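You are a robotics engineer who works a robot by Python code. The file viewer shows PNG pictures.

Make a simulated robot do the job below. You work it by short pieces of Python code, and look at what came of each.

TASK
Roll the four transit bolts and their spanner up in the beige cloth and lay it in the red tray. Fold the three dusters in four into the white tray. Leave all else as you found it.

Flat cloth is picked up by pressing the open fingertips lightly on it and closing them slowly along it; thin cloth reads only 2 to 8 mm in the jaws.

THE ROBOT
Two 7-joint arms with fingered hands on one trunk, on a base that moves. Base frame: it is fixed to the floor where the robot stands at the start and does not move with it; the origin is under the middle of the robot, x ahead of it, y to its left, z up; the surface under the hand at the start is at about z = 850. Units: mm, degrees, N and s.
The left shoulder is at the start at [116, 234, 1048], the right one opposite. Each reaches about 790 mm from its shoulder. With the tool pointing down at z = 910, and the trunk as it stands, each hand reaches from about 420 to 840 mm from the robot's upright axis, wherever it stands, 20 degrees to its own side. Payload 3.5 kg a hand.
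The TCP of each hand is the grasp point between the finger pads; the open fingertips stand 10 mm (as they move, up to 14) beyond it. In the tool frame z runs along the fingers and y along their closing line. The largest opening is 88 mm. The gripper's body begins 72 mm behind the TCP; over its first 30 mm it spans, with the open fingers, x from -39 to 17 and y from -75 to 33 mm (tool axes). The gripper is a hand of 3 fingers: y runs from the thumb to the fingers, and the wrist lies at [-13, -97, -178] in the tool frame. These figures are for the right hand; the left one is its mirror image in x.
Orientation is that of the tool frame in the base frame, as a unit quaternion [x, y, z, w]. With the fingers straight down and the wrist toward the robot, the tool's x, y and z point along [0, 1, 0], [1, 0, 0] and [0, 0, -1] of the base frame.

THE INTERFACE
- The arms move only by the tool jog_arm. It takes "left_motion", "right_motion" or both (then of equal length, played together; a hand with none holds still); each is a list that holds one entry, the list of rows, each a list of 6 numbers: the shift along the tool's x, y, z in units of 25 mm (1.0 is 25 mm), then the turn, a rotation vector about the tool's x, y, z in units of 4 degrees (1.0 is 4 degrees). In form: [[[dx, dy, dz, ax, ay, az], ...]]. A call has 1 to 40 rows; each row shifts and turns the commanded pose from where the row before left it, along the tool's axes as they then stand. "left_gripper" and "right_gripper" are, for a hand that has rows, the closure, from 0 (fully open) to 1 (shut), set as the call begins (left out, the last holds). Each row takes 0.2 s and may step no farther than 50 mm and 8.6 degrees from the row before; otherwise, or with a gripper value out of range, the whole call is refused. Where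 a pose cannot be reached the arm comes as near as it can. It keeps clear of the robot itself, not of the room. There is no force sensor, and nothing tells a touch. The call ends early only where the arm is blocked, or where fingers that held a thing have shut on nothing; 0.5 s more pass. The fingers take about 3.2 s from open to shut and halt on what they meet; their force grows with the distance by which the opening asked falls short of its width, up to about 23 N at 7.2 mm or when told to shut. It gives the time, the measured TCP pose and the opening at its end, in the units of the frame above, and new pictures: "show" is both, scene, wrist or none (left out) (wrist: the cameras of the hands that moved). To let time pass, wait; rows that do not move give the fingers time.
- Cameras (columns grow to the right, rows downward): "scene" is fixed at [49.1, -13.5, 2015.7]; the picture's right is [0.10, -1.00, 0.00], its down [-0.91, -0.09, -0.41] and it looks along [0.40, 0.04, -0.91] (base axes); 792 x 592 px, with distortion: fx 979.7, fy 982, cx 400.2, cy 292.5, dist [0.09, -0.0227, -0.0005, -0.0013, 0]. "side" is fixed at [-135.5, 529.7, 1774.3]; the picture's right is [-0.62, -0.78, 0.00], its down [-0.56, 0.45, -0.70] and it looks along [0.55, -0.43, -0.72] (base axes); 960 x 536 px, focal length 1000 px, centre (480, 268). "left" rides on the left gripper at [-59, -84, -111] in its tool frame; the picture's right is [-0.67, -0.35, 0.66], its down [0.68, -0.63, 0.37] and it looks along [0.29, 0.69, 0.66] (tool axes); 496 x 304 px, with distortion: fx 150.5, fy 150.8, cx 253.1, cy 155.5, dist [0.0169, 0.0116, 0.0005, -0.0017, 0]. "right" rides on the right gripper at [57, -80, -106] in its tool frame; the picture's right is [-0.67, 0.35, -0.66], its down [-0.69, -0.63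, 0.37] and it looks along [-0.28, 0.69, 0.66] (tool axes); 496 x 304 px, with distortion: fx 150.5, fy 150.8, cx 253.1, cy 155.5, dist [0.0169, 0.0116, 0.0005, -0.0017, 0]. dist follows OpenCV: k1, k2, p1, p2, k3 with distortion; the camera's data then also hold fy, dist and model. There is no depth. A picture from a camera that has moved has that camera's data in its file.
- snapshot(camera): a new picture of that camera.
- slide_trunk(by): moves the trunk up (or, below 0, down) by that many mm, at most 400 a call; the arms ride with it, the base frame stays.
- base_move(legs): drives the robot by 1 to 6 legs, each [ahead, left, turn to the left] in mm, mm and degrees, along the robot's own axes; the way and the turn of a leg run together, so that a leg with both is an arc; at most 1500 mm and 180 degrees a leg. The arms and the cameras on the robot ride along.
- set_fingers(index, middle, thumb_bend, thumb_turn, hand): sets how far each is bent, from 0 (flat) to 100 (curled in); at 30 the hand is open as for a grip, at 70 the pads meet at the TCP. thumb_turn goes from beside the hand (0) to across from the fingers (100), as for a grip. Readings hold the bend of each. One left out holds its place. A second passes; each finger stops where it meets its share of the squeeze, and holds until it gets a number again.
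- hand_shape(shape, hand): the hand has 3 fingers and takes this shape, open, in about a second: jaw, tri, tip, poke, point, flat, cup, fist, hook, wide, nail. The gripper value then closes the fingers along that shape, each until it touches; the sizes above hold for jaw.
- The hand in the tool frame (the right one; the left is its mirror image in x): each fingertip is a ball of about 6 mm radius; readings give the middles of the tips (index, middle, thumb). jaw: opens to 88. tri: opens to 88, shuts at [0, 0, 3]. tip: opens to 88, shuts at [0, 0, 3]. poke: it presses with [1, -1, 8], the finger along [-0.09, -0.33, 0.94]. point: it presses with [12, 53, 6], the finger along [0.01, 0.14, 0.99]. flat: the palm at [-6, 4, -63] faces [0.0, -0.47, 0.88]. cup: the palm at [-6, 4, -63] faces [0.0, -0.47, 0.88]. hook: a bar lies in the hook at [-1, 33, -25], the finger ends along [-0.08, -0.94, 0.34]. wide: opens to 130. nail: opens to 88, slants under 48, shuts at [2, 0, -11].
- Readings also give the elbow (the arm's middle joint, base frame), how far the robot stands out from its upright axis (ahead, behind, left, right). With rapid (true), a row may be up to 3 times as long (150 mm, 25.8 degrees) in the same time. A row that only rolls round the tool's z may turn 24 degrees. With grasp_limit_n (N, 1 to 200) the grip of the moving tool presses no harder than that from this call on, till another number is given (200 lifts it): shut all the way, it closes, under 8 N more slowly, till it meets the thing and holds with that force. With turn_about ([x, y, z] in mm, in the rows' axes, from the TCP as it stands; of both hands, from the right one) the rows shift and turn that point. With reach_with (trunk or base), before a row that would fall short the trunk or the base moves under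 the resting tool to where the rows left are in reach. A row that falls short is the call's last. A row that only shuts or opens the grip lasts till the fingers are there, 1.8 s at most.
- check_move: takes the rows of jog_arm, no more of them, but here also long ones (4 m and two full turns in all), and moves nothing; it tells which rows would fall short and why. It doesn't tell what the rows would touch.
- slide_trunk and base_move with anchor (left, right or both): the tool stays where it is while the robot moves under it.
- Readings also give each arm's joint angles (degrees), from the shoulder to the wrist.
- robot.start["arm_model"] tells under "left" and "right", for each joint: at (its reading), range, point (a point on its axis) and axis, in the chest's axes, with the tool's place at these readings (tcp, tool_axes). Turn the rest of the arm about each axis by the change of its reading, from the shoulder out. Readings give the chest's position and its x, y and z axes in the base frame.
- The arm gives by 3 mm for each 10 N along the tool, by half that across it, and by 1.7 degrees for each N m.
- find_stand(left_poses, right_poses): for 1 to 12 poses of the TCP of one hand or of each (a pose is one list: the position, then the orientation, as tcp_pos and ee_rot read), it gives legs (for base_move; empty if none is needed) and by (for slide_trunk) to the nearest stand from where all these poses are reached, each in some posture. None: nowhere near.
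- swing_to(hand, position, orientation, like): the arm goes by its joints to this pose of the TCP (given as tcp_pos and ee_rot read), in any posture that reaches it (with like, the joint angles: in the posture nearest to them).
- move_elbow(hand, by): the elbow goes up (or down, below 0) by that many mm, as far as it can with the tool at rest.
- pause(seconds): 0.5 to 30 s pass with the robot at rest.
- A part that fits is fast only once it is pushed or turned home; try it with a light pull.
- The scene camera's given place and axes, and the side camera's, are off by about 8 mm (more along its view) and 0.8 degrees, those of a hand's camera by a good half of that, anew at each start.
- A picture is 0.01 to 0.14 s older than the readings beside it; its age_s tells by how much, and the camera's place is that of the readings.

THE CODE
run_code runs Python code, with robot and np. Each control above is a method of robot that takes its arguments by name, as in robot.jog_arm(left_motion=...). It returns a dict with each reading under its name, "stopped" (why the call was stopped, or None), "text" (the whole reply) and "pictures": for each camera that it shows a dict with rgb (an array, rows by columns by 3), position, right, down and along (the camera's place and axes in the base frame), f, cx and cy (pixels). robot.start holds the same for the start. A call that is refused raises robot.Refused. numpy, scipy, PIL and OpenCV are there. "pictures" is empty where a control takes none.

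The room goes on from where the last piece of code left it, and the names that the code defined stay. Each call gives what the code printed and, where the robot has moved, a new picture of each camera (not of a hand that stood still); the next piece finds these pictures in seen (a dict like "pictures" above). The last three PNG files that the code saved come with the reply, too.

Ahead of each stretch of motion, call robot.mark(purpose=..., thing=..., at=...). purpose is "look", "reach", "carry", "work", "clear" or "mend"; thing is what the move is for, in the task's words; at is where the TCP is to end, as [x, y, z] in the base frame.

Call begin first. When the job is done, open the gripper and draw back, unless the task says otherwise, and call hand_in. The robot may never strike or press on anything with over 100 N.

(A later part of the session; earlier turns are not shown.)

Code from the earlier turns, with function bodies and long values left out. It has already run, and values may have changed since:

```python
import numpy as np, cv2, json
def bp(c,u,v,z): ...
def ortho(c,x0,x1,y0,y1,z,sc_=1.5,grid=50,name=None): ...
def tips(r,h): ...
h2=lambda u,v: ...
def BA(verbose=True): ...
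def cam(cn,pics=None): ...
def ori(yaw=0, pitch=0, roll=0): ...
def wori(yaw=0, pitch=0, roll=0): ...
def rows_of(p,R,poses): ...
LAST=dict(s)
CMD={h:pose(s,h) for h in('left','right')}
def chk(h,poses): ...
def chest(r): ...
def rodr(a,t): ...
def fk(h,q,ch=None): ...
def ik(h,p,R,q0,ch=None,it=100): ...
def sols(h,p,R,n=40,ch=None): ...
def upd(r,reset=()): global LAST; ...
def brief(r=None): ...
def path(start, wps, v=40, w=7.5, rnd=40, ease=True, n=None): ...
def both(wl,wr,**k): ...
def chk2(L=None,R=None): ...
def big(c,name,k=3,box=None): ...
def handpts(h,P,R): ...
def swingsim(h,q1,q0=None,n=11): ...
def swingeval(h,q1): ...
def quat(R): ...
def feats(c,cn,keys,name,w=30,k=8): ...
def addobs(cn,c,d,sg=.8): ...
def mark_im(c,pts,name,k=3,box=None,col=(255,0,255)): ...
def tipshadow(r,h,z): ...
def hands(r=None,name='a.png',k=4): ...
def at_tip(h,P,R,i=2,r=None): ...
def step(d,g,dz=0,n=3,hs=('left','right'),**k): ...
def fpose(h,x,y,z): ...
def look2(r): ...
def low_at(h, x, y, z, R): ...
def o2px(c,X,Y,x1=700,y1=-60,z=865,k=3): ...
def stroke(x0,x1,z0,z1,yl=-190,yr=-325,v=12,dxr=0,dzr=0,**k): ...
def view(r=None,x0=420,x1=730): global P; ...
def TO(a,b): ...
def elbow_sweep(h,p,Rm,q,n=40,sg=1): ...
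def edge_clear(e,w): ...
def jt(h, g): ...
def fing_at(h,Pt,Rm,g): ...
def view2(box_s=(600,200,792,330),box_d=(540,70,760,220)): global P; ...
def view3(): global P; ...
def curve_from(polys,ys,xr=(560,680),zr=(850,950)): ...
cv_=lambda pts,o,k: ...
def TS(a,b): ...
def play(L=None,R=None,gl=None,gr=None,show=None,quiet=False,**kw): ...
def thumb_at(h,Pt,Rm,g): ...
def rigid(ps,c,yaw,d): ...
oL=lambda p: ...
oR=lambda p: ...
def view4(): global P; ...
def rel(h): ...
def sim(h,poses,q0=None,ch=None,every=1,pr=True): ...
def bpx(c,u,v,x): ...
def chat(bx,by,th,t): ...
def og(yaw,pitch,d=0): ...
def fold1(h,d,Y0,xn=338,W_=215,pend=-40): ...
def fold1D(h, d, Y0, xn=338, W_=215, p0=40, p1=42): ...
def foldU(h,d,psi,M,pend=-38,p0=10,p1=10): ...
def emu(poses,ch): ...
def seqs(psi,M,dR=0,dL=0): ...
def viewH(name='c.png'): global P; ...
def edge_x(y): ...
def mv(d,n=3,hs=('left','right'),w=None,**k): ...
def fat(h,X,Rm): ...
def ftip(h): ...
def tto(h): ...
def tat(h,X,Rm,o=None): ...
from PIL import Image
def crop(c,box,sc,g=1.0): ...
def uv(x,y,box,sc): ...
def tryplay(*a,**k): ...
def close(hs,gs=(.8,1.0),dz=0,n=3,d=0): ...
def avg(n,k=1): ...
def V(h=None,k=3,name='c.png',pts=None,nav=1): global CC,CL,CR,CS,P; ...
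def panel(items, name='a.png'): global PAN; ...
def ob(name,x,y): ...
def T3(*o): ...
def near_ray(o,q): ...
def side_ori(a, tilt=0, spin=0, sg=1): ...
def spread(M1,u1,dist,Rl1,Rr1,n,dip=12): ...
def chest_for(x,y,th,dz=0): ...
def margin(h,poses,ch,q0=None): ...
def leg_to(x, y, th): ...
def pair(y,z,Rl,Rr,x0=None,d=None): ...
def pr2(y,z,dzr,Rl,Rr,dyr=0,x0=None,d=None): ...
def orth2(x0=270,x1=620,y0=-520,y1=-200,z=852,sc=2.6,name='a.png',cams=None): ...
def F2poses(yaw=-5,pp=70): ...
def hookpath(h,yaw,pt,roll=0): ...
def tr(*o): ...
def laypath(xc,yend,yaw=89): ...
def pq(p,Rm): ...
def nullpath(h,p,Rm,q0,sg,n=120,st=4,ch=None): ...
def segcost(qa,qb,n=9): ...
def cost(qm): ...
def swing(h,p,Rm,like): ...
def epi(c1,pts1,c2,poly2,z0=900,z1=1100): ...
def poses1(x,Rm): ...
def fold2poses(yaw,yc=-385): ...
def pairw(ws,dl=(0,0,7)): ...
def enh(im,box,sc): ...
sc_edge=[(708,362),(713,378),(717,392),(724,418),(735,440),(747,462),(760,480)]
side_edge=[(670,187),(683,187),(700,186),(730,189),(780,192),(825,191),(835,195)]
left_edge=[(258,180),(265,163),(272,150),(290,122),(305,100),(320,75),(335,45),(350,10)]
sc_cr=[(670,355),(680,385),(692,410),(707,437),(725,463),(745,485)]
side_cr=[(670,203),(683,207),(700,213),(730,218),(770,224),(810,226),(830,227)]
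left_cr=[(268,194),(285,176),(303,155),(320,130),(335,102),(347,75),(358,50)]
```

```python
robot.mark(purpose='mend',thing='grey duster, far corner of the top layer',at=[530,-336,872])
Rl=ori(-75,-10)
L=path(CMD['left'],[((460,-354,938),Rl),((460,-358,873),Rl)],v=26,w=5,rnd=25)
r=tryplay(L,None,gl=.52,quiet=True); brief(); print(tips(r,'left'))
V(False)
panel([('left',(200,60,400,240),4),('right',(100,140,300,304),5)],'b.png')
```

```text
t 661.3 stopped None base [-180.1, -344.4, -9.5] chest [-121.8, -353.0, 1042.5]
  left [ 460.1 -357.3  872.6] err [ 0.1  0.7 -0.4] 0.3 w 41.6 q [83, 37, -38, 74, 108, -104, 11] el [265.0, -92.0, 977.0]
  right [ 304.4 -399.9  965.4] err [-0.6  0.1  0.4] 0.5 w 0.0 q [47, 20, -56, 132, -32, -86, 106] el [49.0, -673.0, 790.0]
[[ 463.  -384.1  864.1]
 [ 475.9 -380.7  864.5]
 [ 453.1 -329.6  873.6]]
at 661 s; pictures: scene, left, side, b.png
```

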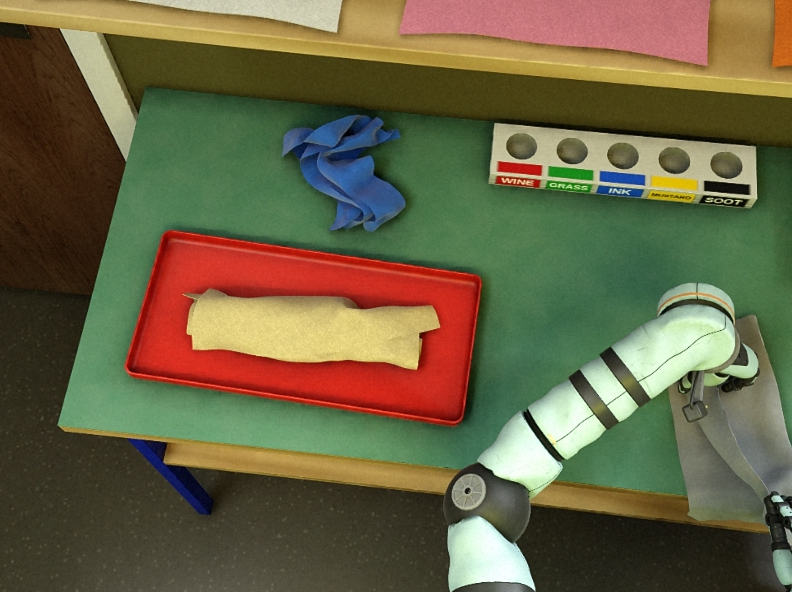

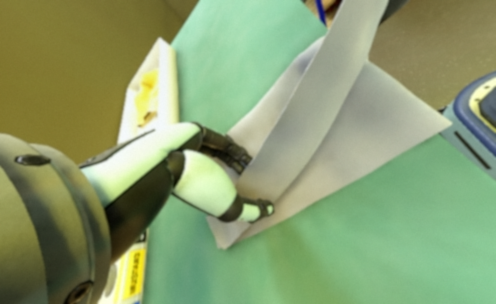

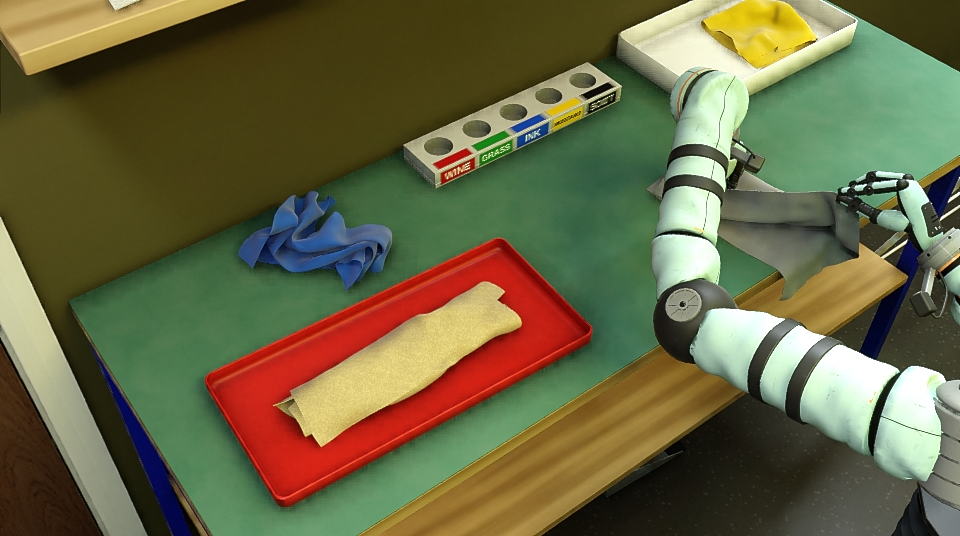

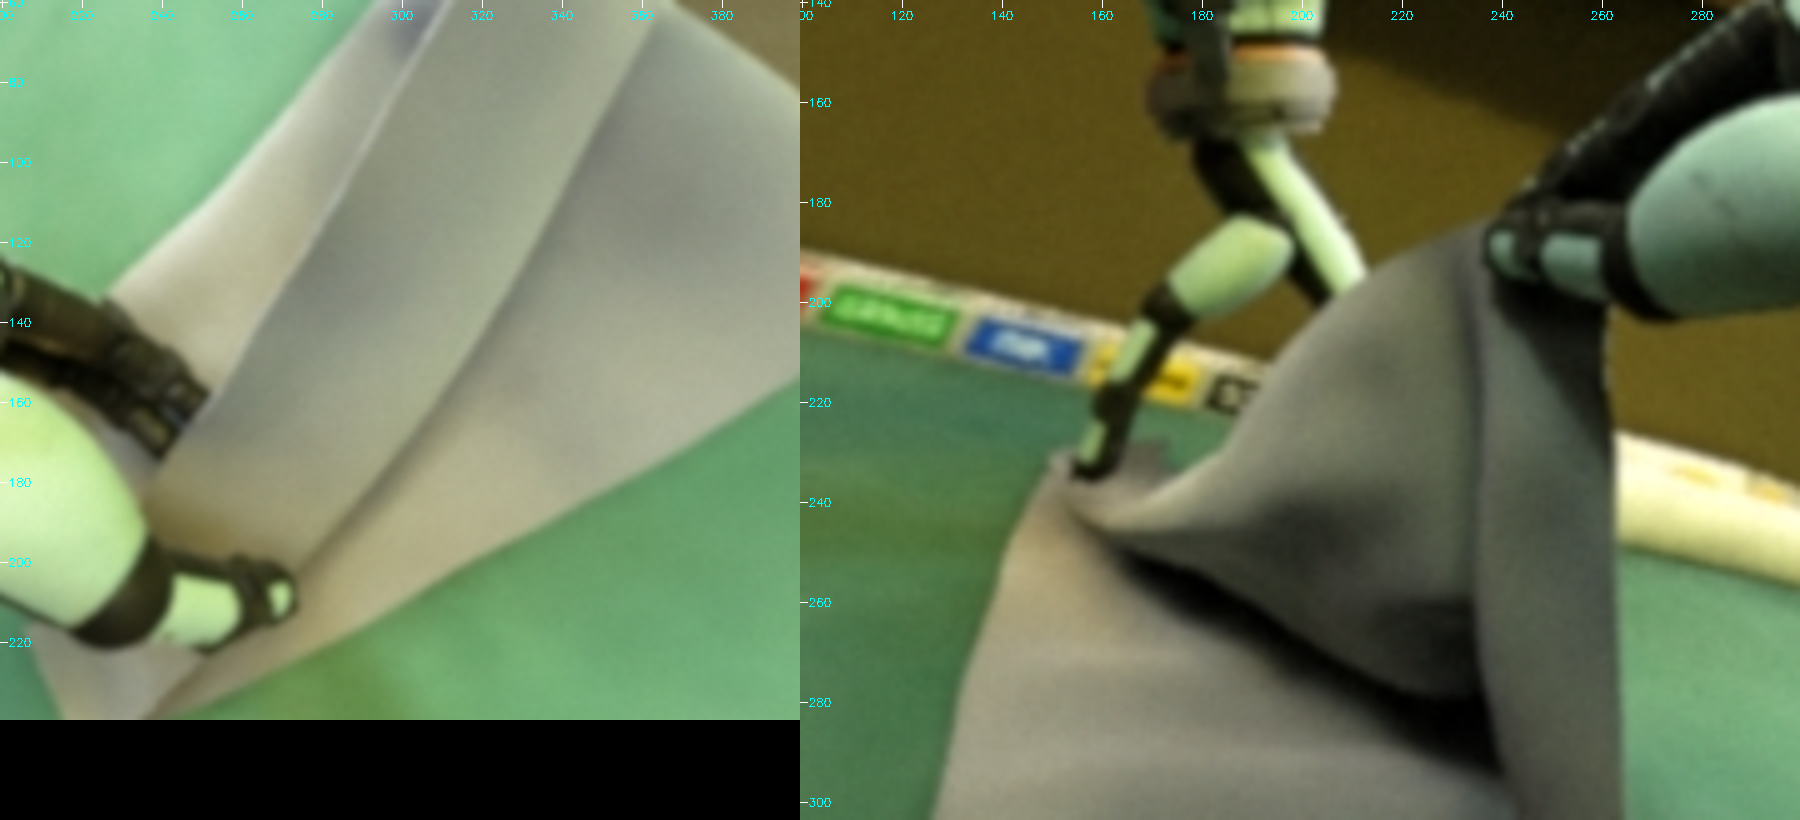

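```python
Rl=ori(-75,-10)
L=[(np.array(p,float),Rl) for p in [(460,-354,872),(461,-349,871),(463,-345,870.5),(468,-342,870.5),(478,-339,870.5),(490,-336,870.5),(502,-333,870.5),(512,-331,870.5),(518,-330,870.5)]]
r=tryplay(L,None,gl=.87,quiet=True); brief(); print(tips(r,'left'))
V(False)
panel([('left',(170,100,370,280),4),('right',(100,160,240,304),5),('side',(630,140,760,240),4)],'b.png')
```

```text
t 663.5 stopped None base [-180.1, -344.3, -9.5] chest [-121.6, -353.1, 1042.5]
  left [ 518.6 -329.9  870.3] err [ 0.6  0.1 -0.2] 0.3 w 11.4 q [88, 33, -35, 52, 107, -103, -5] el [271.0, -118.0, 997.0]
  right [ 304.4 -399.9  965.5] err [-0.6  0.1  0.5] 0.5 w 0.0 q [47, 20, -56, 132, -32, -86, 106] el [49.0, -673.0, 790.0]
[[ 517.  -341.9  865.9]
 [ 529.5 -336.7  865.8]
 [ 515.  -317.2  869.7]]
at 664 s; pictures: scene, left, side
```

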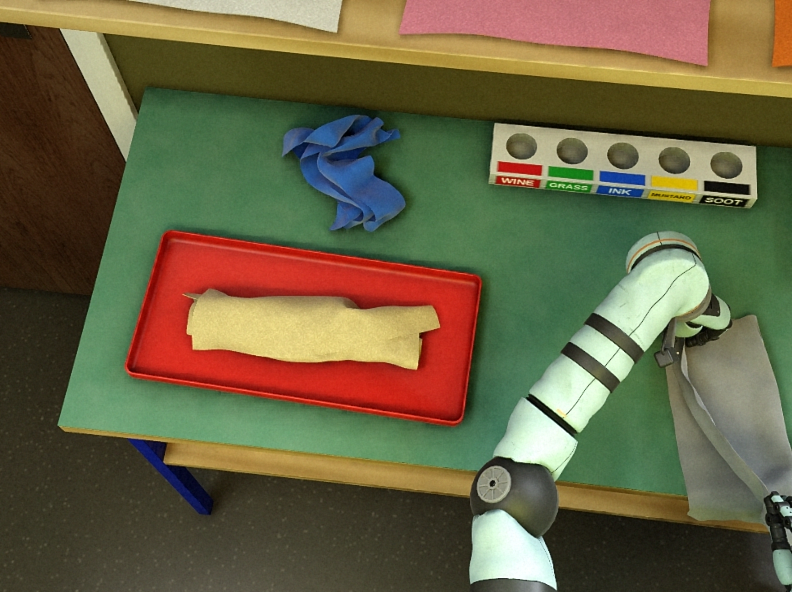

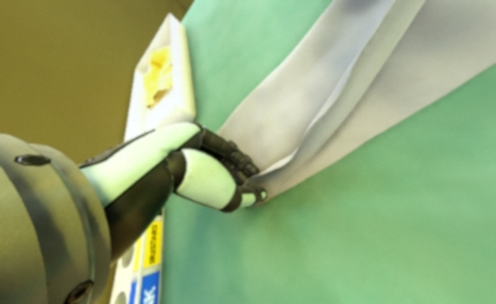

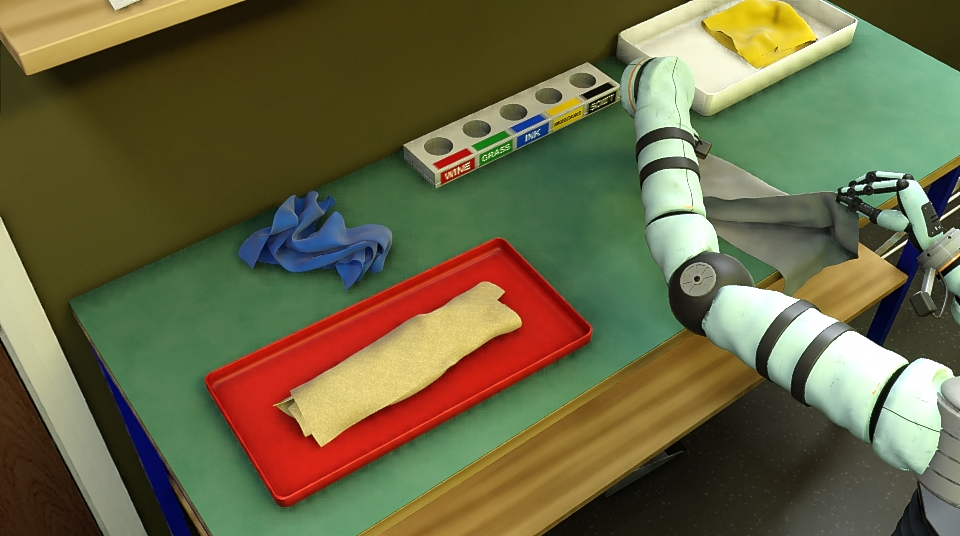

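```python
panel([('left',(190,110,340,230),6),('right',(120,180,220,280),7)],'b.png')
```

```text
at 664 s; pictures: b.png
```

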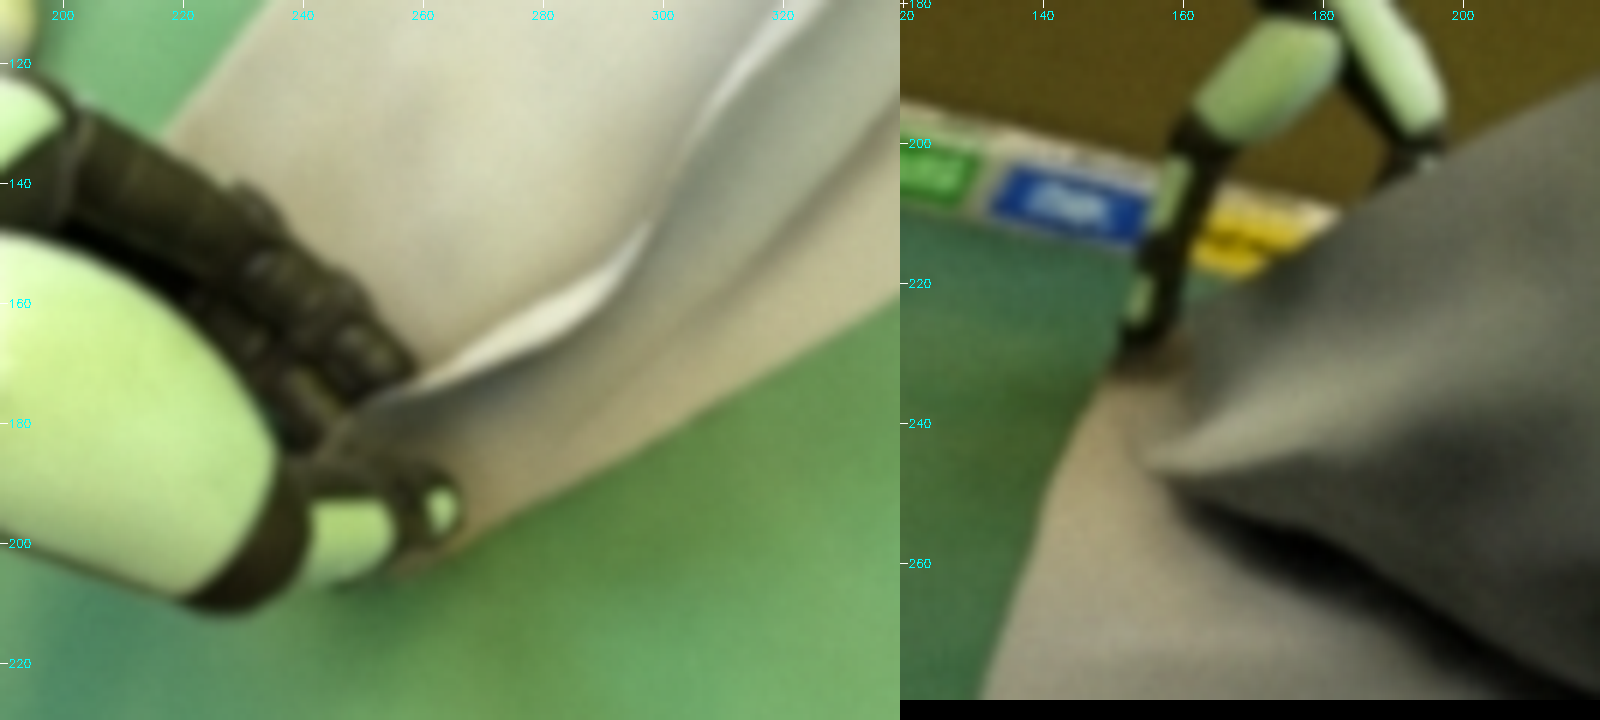

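```python
L=[(np.array(p,float),Rl) for p in [(521,-327,868.5),(524,-324.5,867),(525,-323.5,866.5),(525,-323.5,866.5),(525,-323.5,866.5)]]
r=tryplay(L,None,gl=1.0,quiet=True); brief(); print(tips(r,'left'))
V(False)
panel([('left',(190,110,340,230),6),('right',(120,180,220,280),7)],'b.png')
```

```text
t 664.9 stopped None base [-180.1, -344.3, -9.5] chest [-121.7, -353.1, 1042.5]
  left [ 525.1 -323.8  866.6] err [ 0.1 -0.3  0.1] 0.3 w 0.0 q [88, 33, -35, 50, 107, -103, -7] el [272.0, -120.0, 998.0]
  right [ 304.9 -399.7  965.1] err [-0.1  0.3  0.1] 0.3 w 0.0 q [47, 20, -56, 131, -32, -86, 106] el [50.0, -673.0, 790.0]
[[ 519.3 -326.4  863. ]
 [ 534.2 -319.8  863.3]
 [ 524.7 -319.7  863.7]]
at 665 s; pictures: scene, left, side, b.png
```

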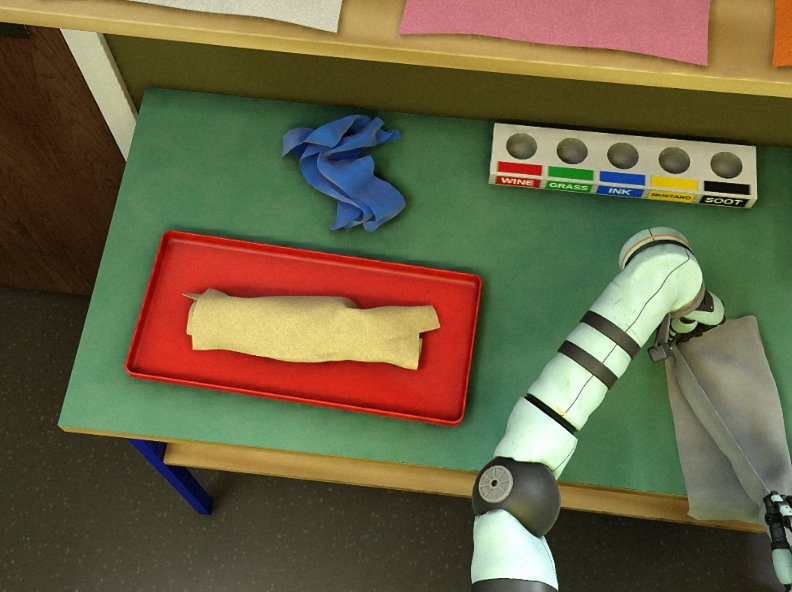

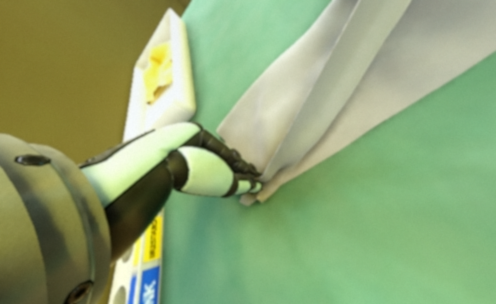

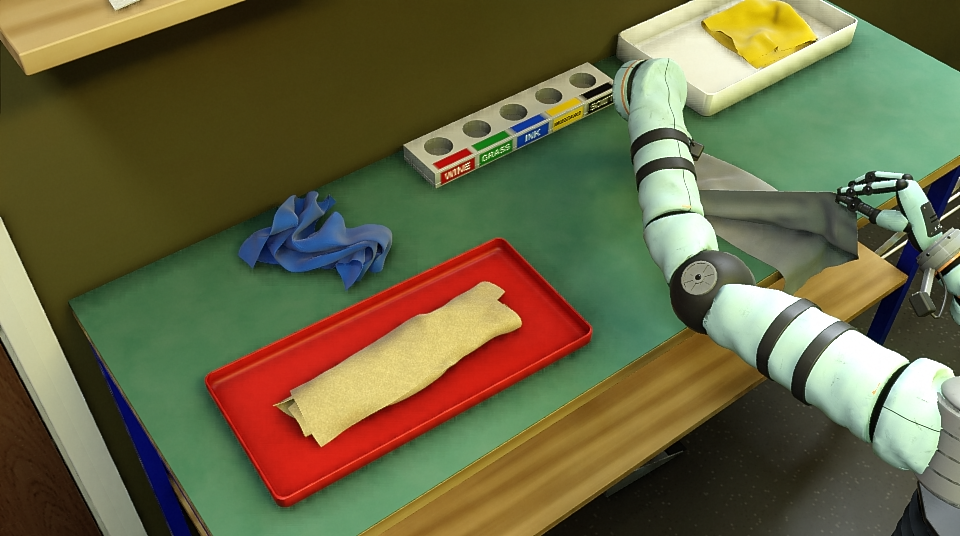

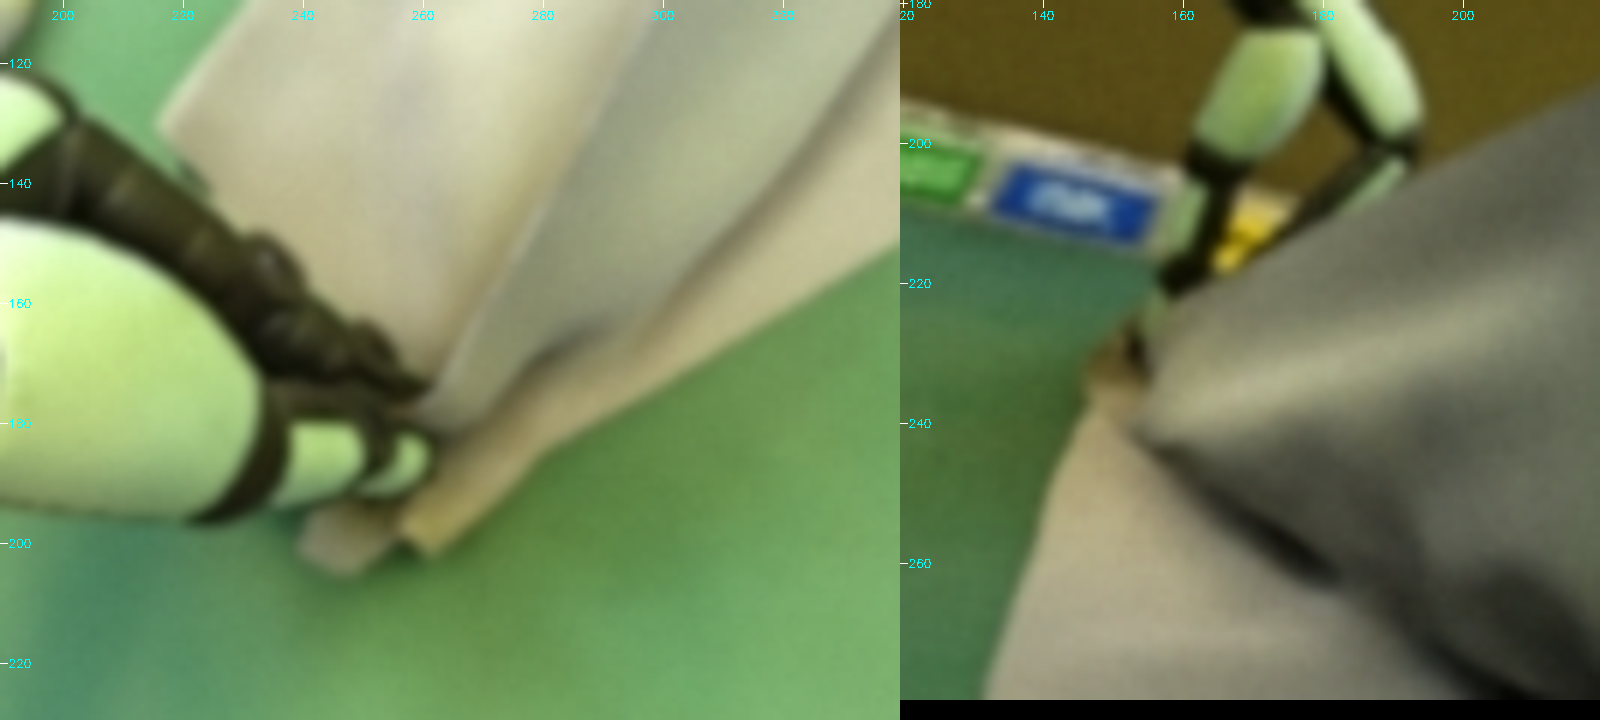

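```python
uH=np.array([.9945,.105,0]); nH=np.array([.105,-.9945,0]); H0=np.array([519,-315,855.]); DW=243
def sh(s,h,pl=0,rr=20,pr=72,yl=-75,dw=None,dzr=0,dsr=0):
    return (H0+s*nH+[0,0,h],ori(yl,pl)),(H0-(dw or DW)*uH+(s+dsr)*nH+[0,0,h+dzr],ori(8,pr,rr))
Wl=[((521,-335,905),ori(-75,-8))]+[sh(60,115,-3,yl=-72)[0],sh(116,132,0,yl=-68)[0],sh(172,110,0,yl=-65)[0]]
Wr=[((298,-402,968),ori(8,72,20))]+[sh(75,122,rr=20)[1],sh(116,132,rr=20)[1],sh(172,110,rr=20)[1]]
L,R=both(Wl,Wr,v=24,w=5,rnd=25)
print(chk2(L,R)); print([round(np.linalg.norm(a[0]-b[0])) for a,b in zip(L,R)])
ret=[sh(140,116,10,yl=-68),sh(90,106,20,yl=-72),sh(45,74,30),sh(20,36,35),sh(10,14,35)]
L2=path(L[-1],[a[0] for a in ret],v=26,n=10); R2=path(R[-1],[a[1] for a in ret],v=26,n=10)
print(chk2(L+L2,R+R2))
sim('right',R+R2,every=4); sim('left',L+L2,every=4);
```

```text
left hand would fall short: row 11 (row 11: the arm is stretched; short by 16.0 mm and 1.0 degrees; the last pose is in reach with the trunk moved by -50.0 mm; with reach_with the robot looks for a place from which the rows are in reach)
[253, 254, 254, 252, 250, 248, 246, 245, 244, 243, 243, 243]
left hand would fall short: row 11 (row 11: the arm is stretched; short by 16.0 mm and 1.0 degrees; another posture of the arm reaches the last pose; with reach_with the robot looks for a place from which the rows are in reach)
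  r [ 299 -402  968] e 0.000 [ 47  20 -55 132 -31 -87 106] el [  48 -674  789] wr [ 102 -429  928]
  r [ 288 -441  983] e 0.000 [ 44  26 -51 140 -27 -86 104] el [  35 -707  794] wr [  91 -468  944]
  r [ 293 -487  975] e 0.000 [ 40  36 -45 142 -26 -79 107] el [   7 -755  805] wr [  96 -514  935]
  r [ 294 -499  967] e 0.000 [ 38  39 -44 142 -27 -77 109] el [  -3 -768  809] wr [  97 -526  928]
  r [ 285 -409  946] e 0.000 [ 43  23 -58 133 -36 -86 109] el [  29 -689  783] wr [  87 -436  907]
  r [ 279 -354  877] e 0.000 [ 41  16 -67 118 -49 -87 121] el [  15 -651  765] wr [  82 -381  837]
  r [ 278 -350  869] e 0.001 [ 40  15 -68 117 -50 -87 122] el [  13 -649  763] wr [  81 -378  830]
  l [ 524 -327  878] e 0.001 [  90   33  -34   48  107 -103   -7] el [ 273 -125 1003] wr [ 519 -259 1069]
  l [ 524 -366  955] e 0.000 [  98   31  -33   45  109 -104   -2] el [ 276 -148 1044] wr [ 511 -282 1140]
  l [ 532 -442  981] e 0.000 [108  20 -34  27 103 -93  -5] el [ 264 -215 1082] wr [ 507 -348 1159]
  l [ 536 -474  967] e 0.007 [117  11 -66   2 135 -81 -22] el [ 236 -277 1100] wr [ 505 -371 1139]
  l [ 526 -385  947] e 0.233 [108  22 -38   2 139 -92 -46] el [ 266 -209 1082] wr [ 551 -243 1083]
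  l [ 520 -328  877] e 0.264 [ 95  27 -14   2 136 -98 -62] el [ 275 -157 1028] wr [ 557 -154  972]
  l [ 520 -325  869] e 0.261 [ 94  27 -12   2 135 -98 -63] el [ 275 -154 1024] wr [ 556 -150  963]
at 665 s; pictures: scene, side
```

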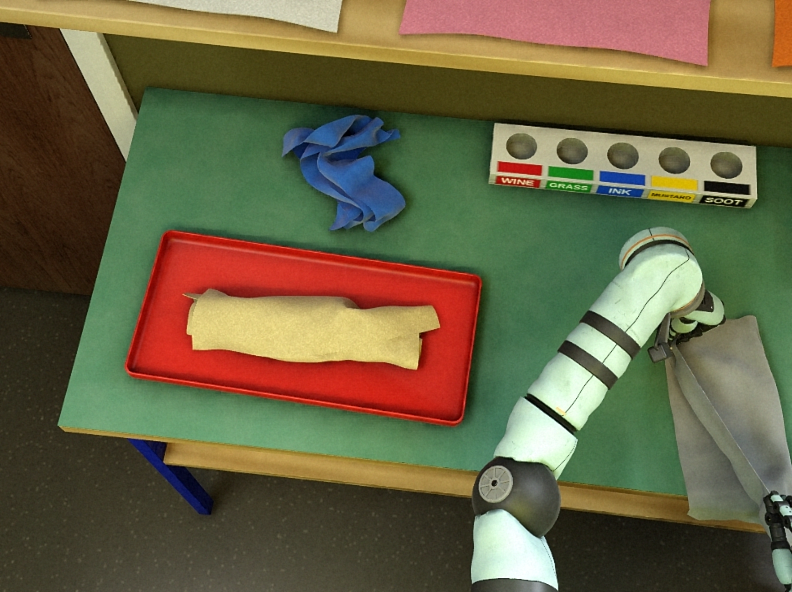

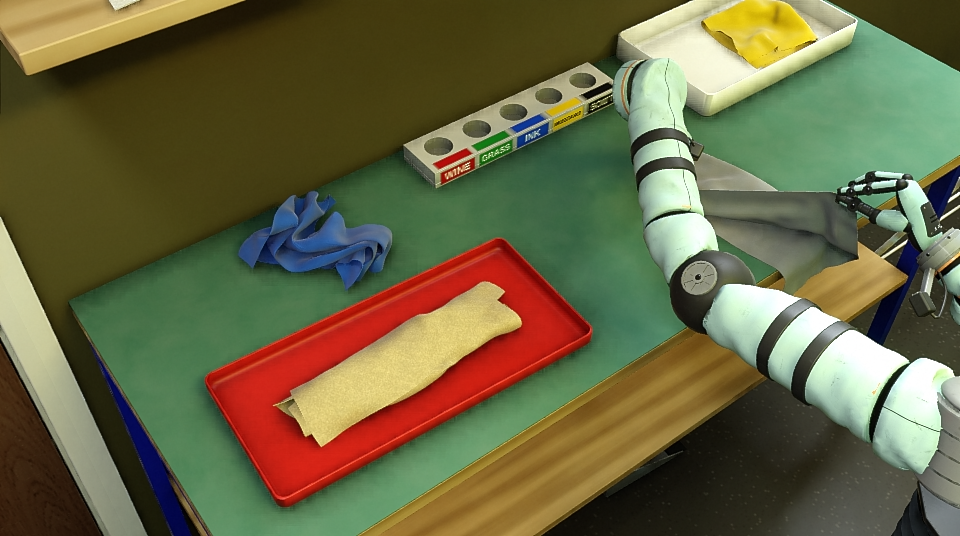

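```python
Wl=[((520,-336,905),ori(-75,-6))]+[sh(60,115,4,yl=-72)[0],sh(116,132,10,yl=-68)[0],sh(170,110,15,yl=-65)[0]]
Wr=[((302,-400,966),ori(8,72,20))]+[sh(75,122,rr=20)[1],sh(116,132,rr=20,pr=75)[1],sh(170,110,rr=20,pr=78)[1]]
L,R=both(Wl,Wr,v=24,w=5,rnd=25)
c=chk2(L,R); print(c); print([round(np.linalg.norm(a[0]-b[0])) for a,b in zip(L,R)])
if 'every row' in c:
    robot.mark(purpose='mend',thing='grey duster, first fold laid anew',at=[float(x) for x in L[-1][0]])
    r=tryplay(L,R,quiet=True); brief()
    V(None)
```

```text
every row is in reach
[252, 253, 253, 250, 249, 247, 245, 244, 243, 243, 243]
t 668.5 stopped None base [-180.1, -344.4, -9.5] chest [-121.7, -353.9, 1042.3]
  left [ 536.6 -483.9  965.3] err [-0.2  0.2  0.3] 0.2 w 0.0 q [96, 23, -30, 48, 94, -76, -2] el [271.0, -184.0, 1020.0]
  right [ 295.4 -509.4  965.8] err [0.2 0.2 0.8] 0.2 w 0.0 q [38, 41, -47, 140, -37, -78, 118] el [-8.0, -778.0, 815.0]
at 669 s; pictures: scene, right, left, side, c.png
```

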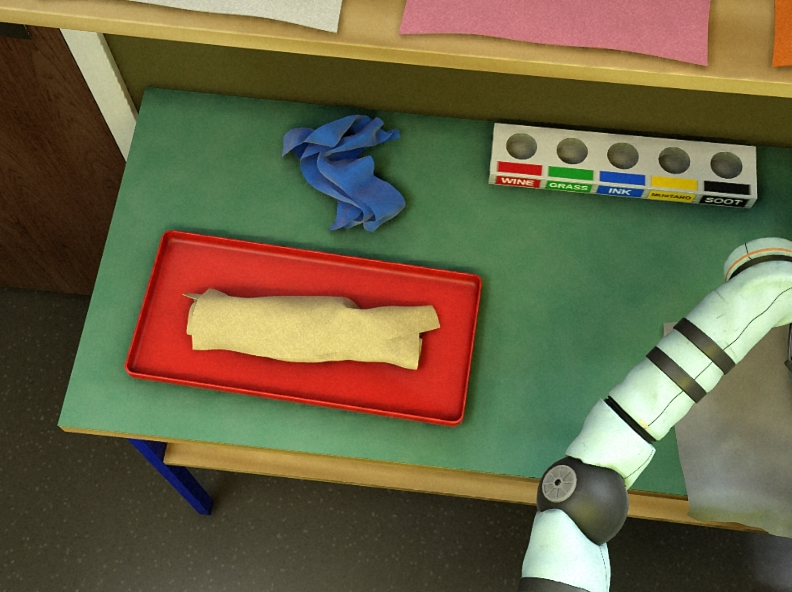

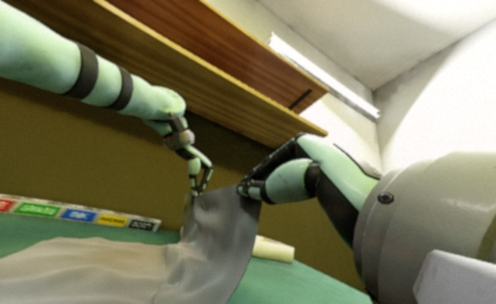

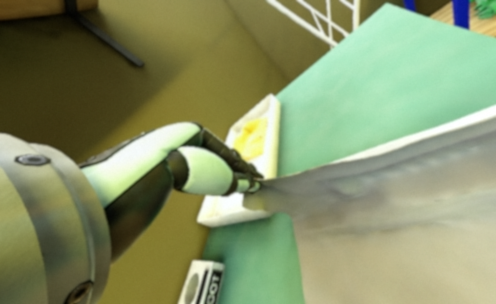

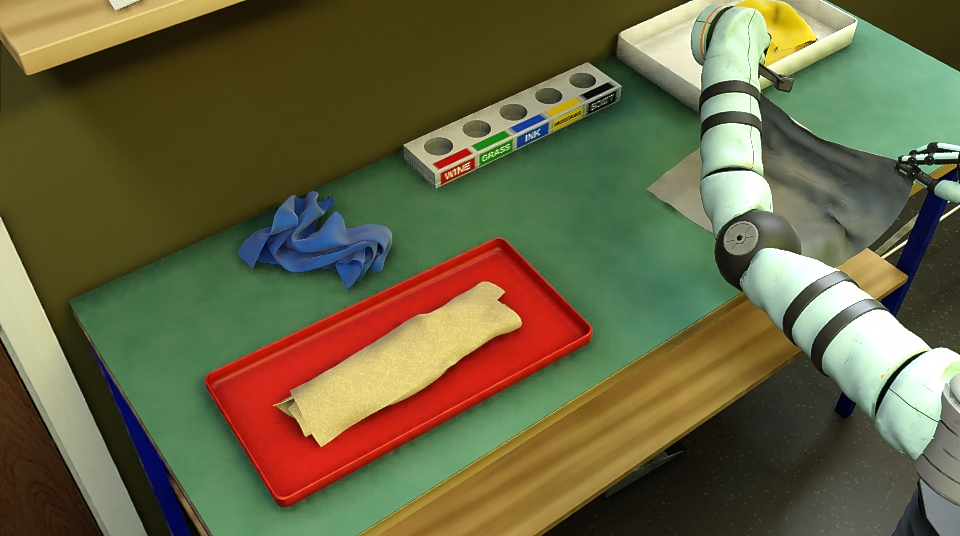

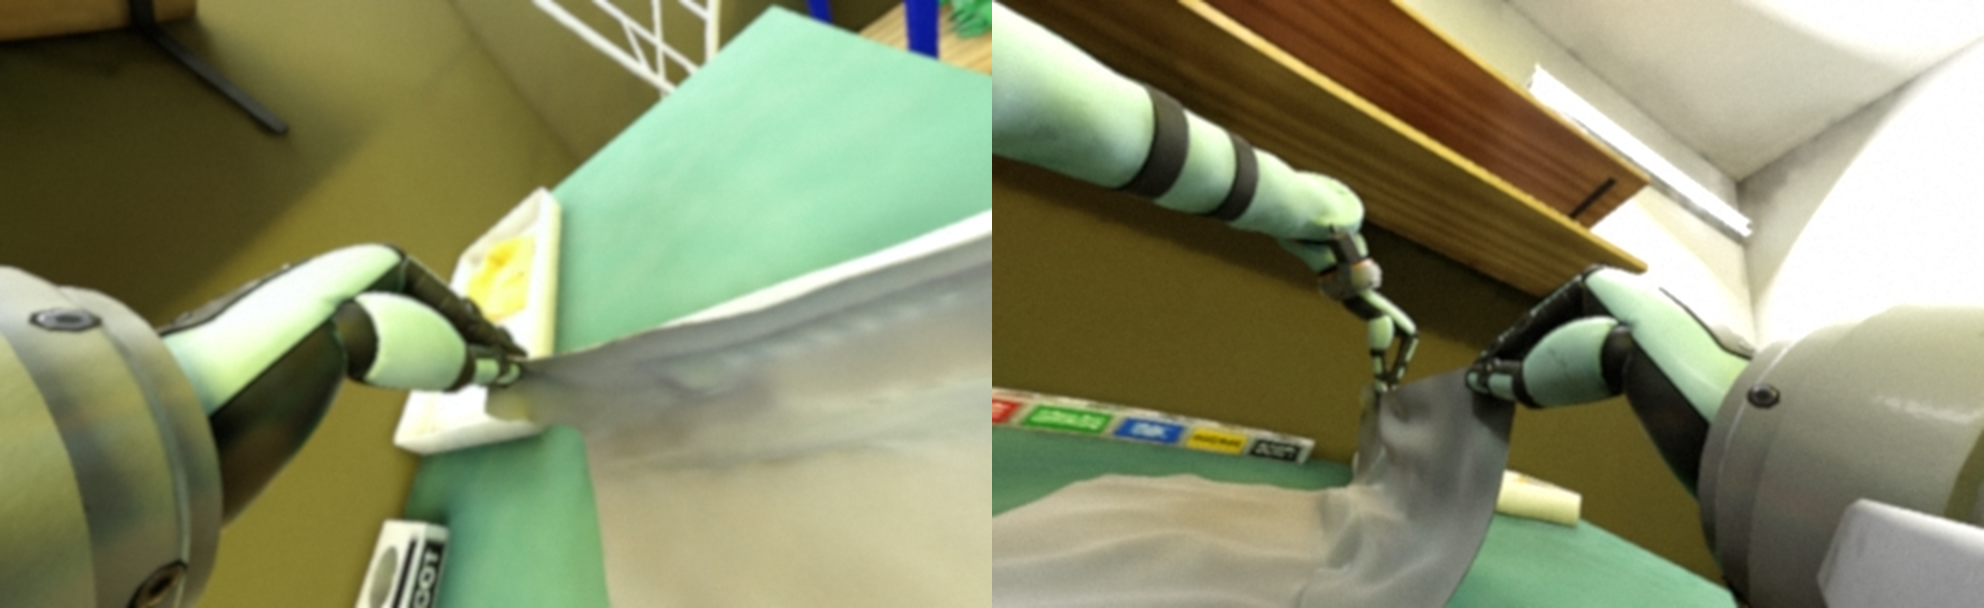

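```python
V(False,nav=3)
for u,v in[(664,323),(680,460),(688,495)]: print(bp(CC,u,v,852).round(0))
Image.fromarray(np.hstack([ortho(c,270,620,-540,-270,852,sc_=2.2,grid=20) for c in (CC,CS,CL)])).save('a.png')
panel([('right',(120,160,290,304),6),('side',(740,80,930,280),4)],'b.png')
```

```text
[ 546. -314.  852.]
[ 371. -329.  852.]
[ 330. -337.  852.]
at 669 s; pictures: a.png, b.png
```

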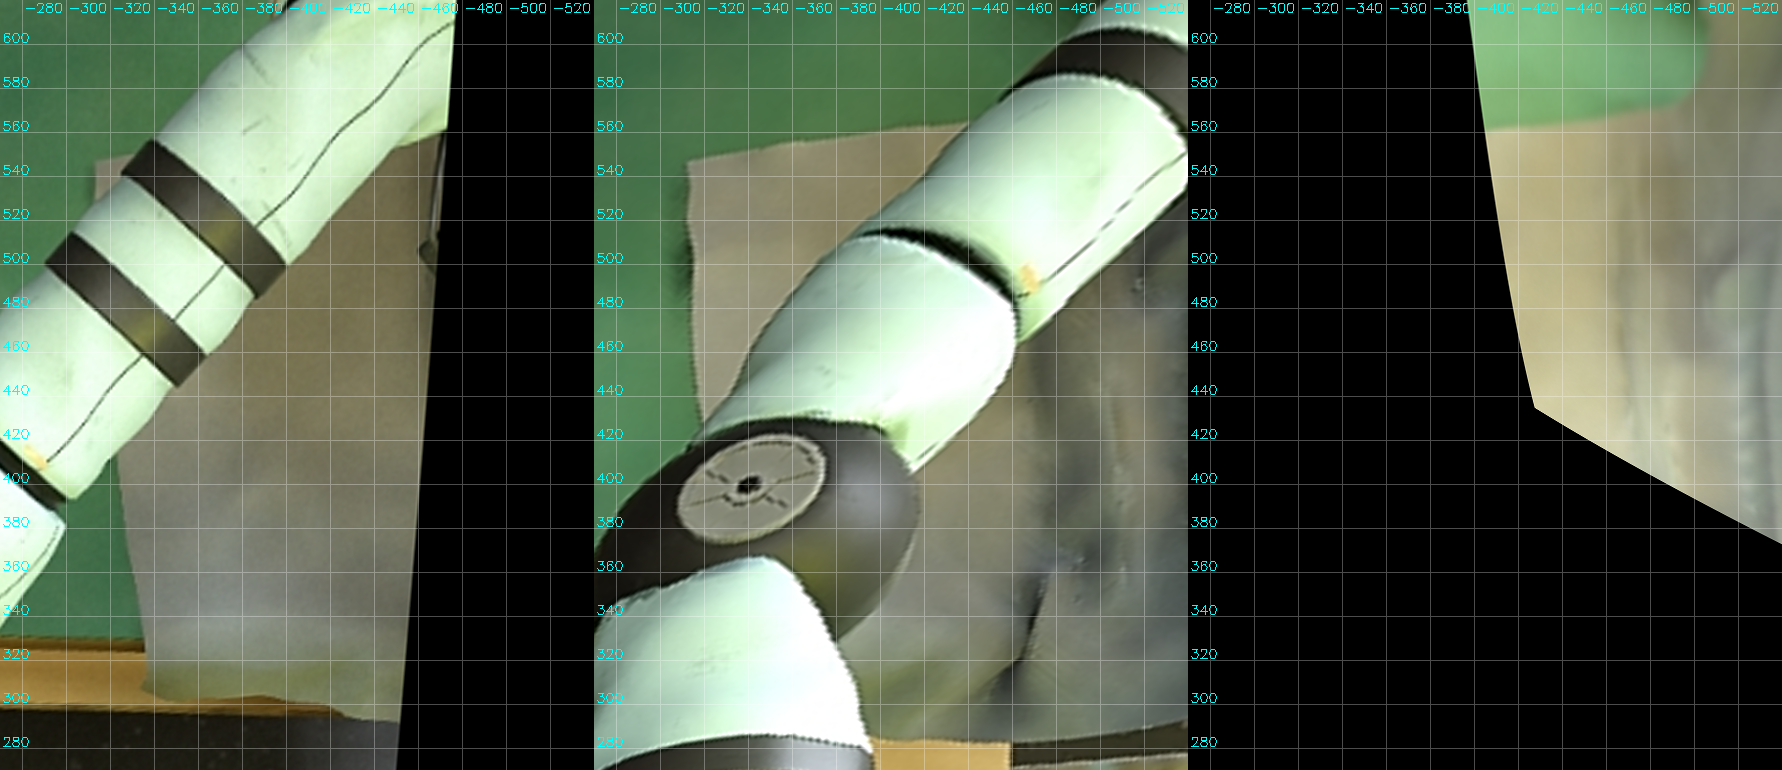

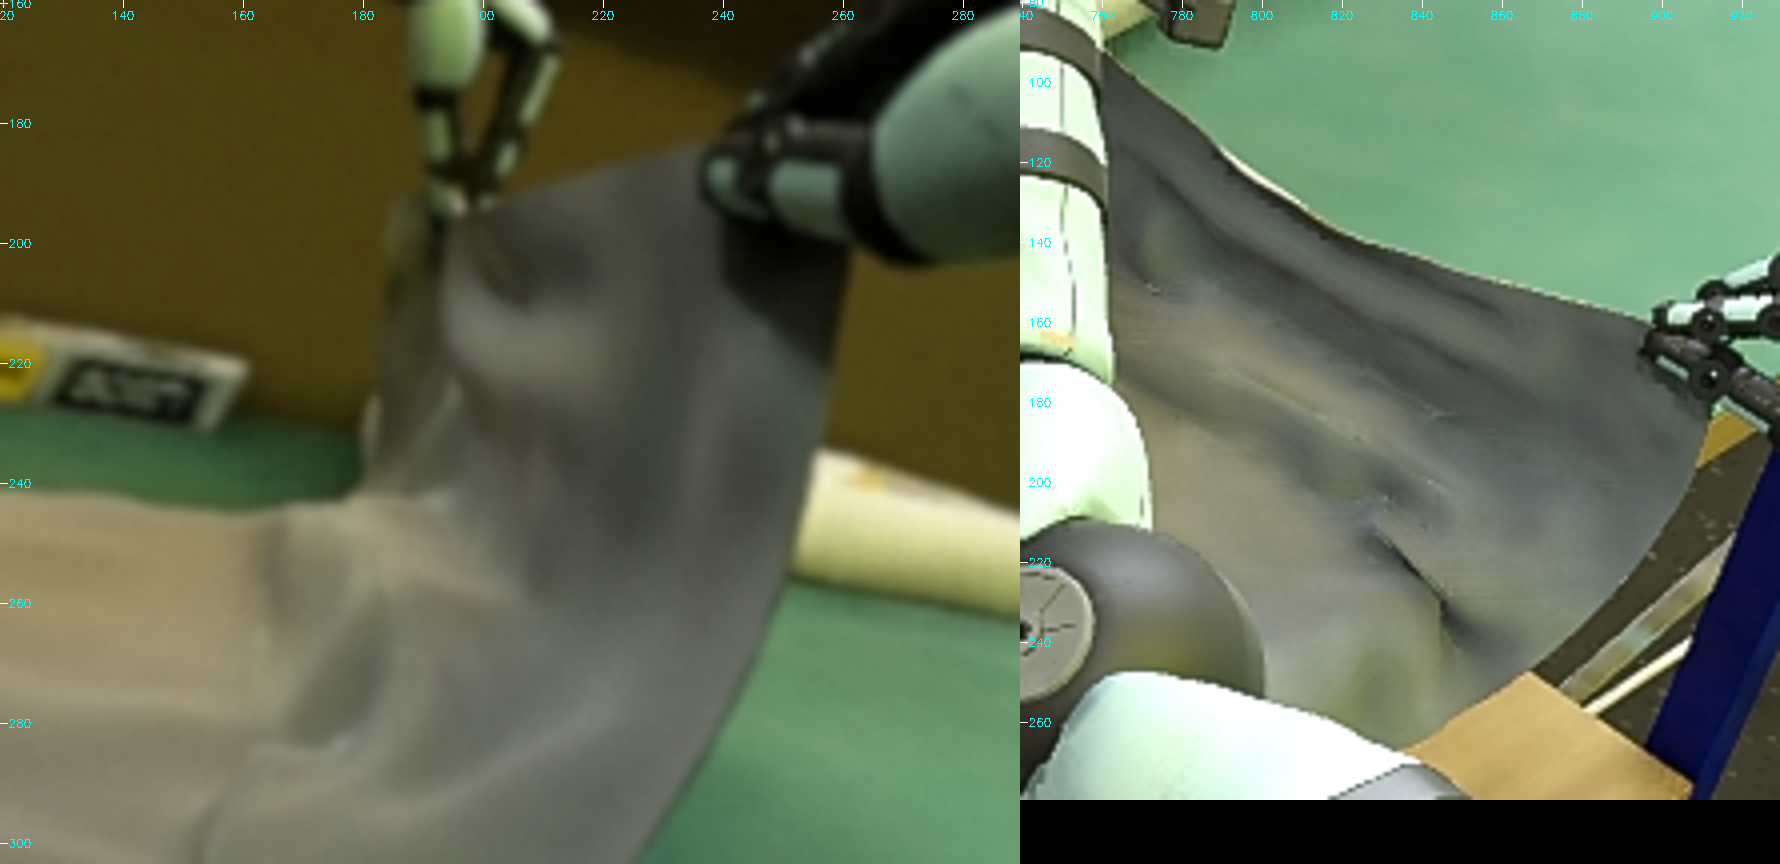

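```python
ret=[sh(140,124,17,yl=-68,pr=76),sh(92,116,22,yl=-72,pr=75),sh(48,84,28,pr=75,rr=12),sh(22,42,32,pr=75,rr=5)]
L,R=both([a[0] for a in ret],[a[1] for a in ret],v=22,w=5,rnd=25)
c=chk2(L,R); print(c)
if 'every row' in c:
    robot.mark(purpose='work',thing='grey duster, first fold',at=[float(x) for x in L[-1][0]])
    r=tryplay(L,R,quiet=True); brief()
    V(None)
```

```text
every row is in reach
t 671.6 stopped None base [-180.1, -344.3, -9.5] chest [-121.9, -352.7, 1042.4]
  left [ 521.6 -336.5  896.4] err [ 0.3  0.4 -0.6] 0.1 w 0.0 q [66, 35, -12, 69, 113, -77, -28] el [233.0, -60.0, 905.0]
  right [ 280.1 -361.4  897.5] err [0.5 1.  0.5] 0.1 w 0.0 q [46, 20, -69, 122, -47, -86, 107] el [39.0, -673.0, 783.0]
at 672 s; pictures: scene, right, left, side, c.png
```

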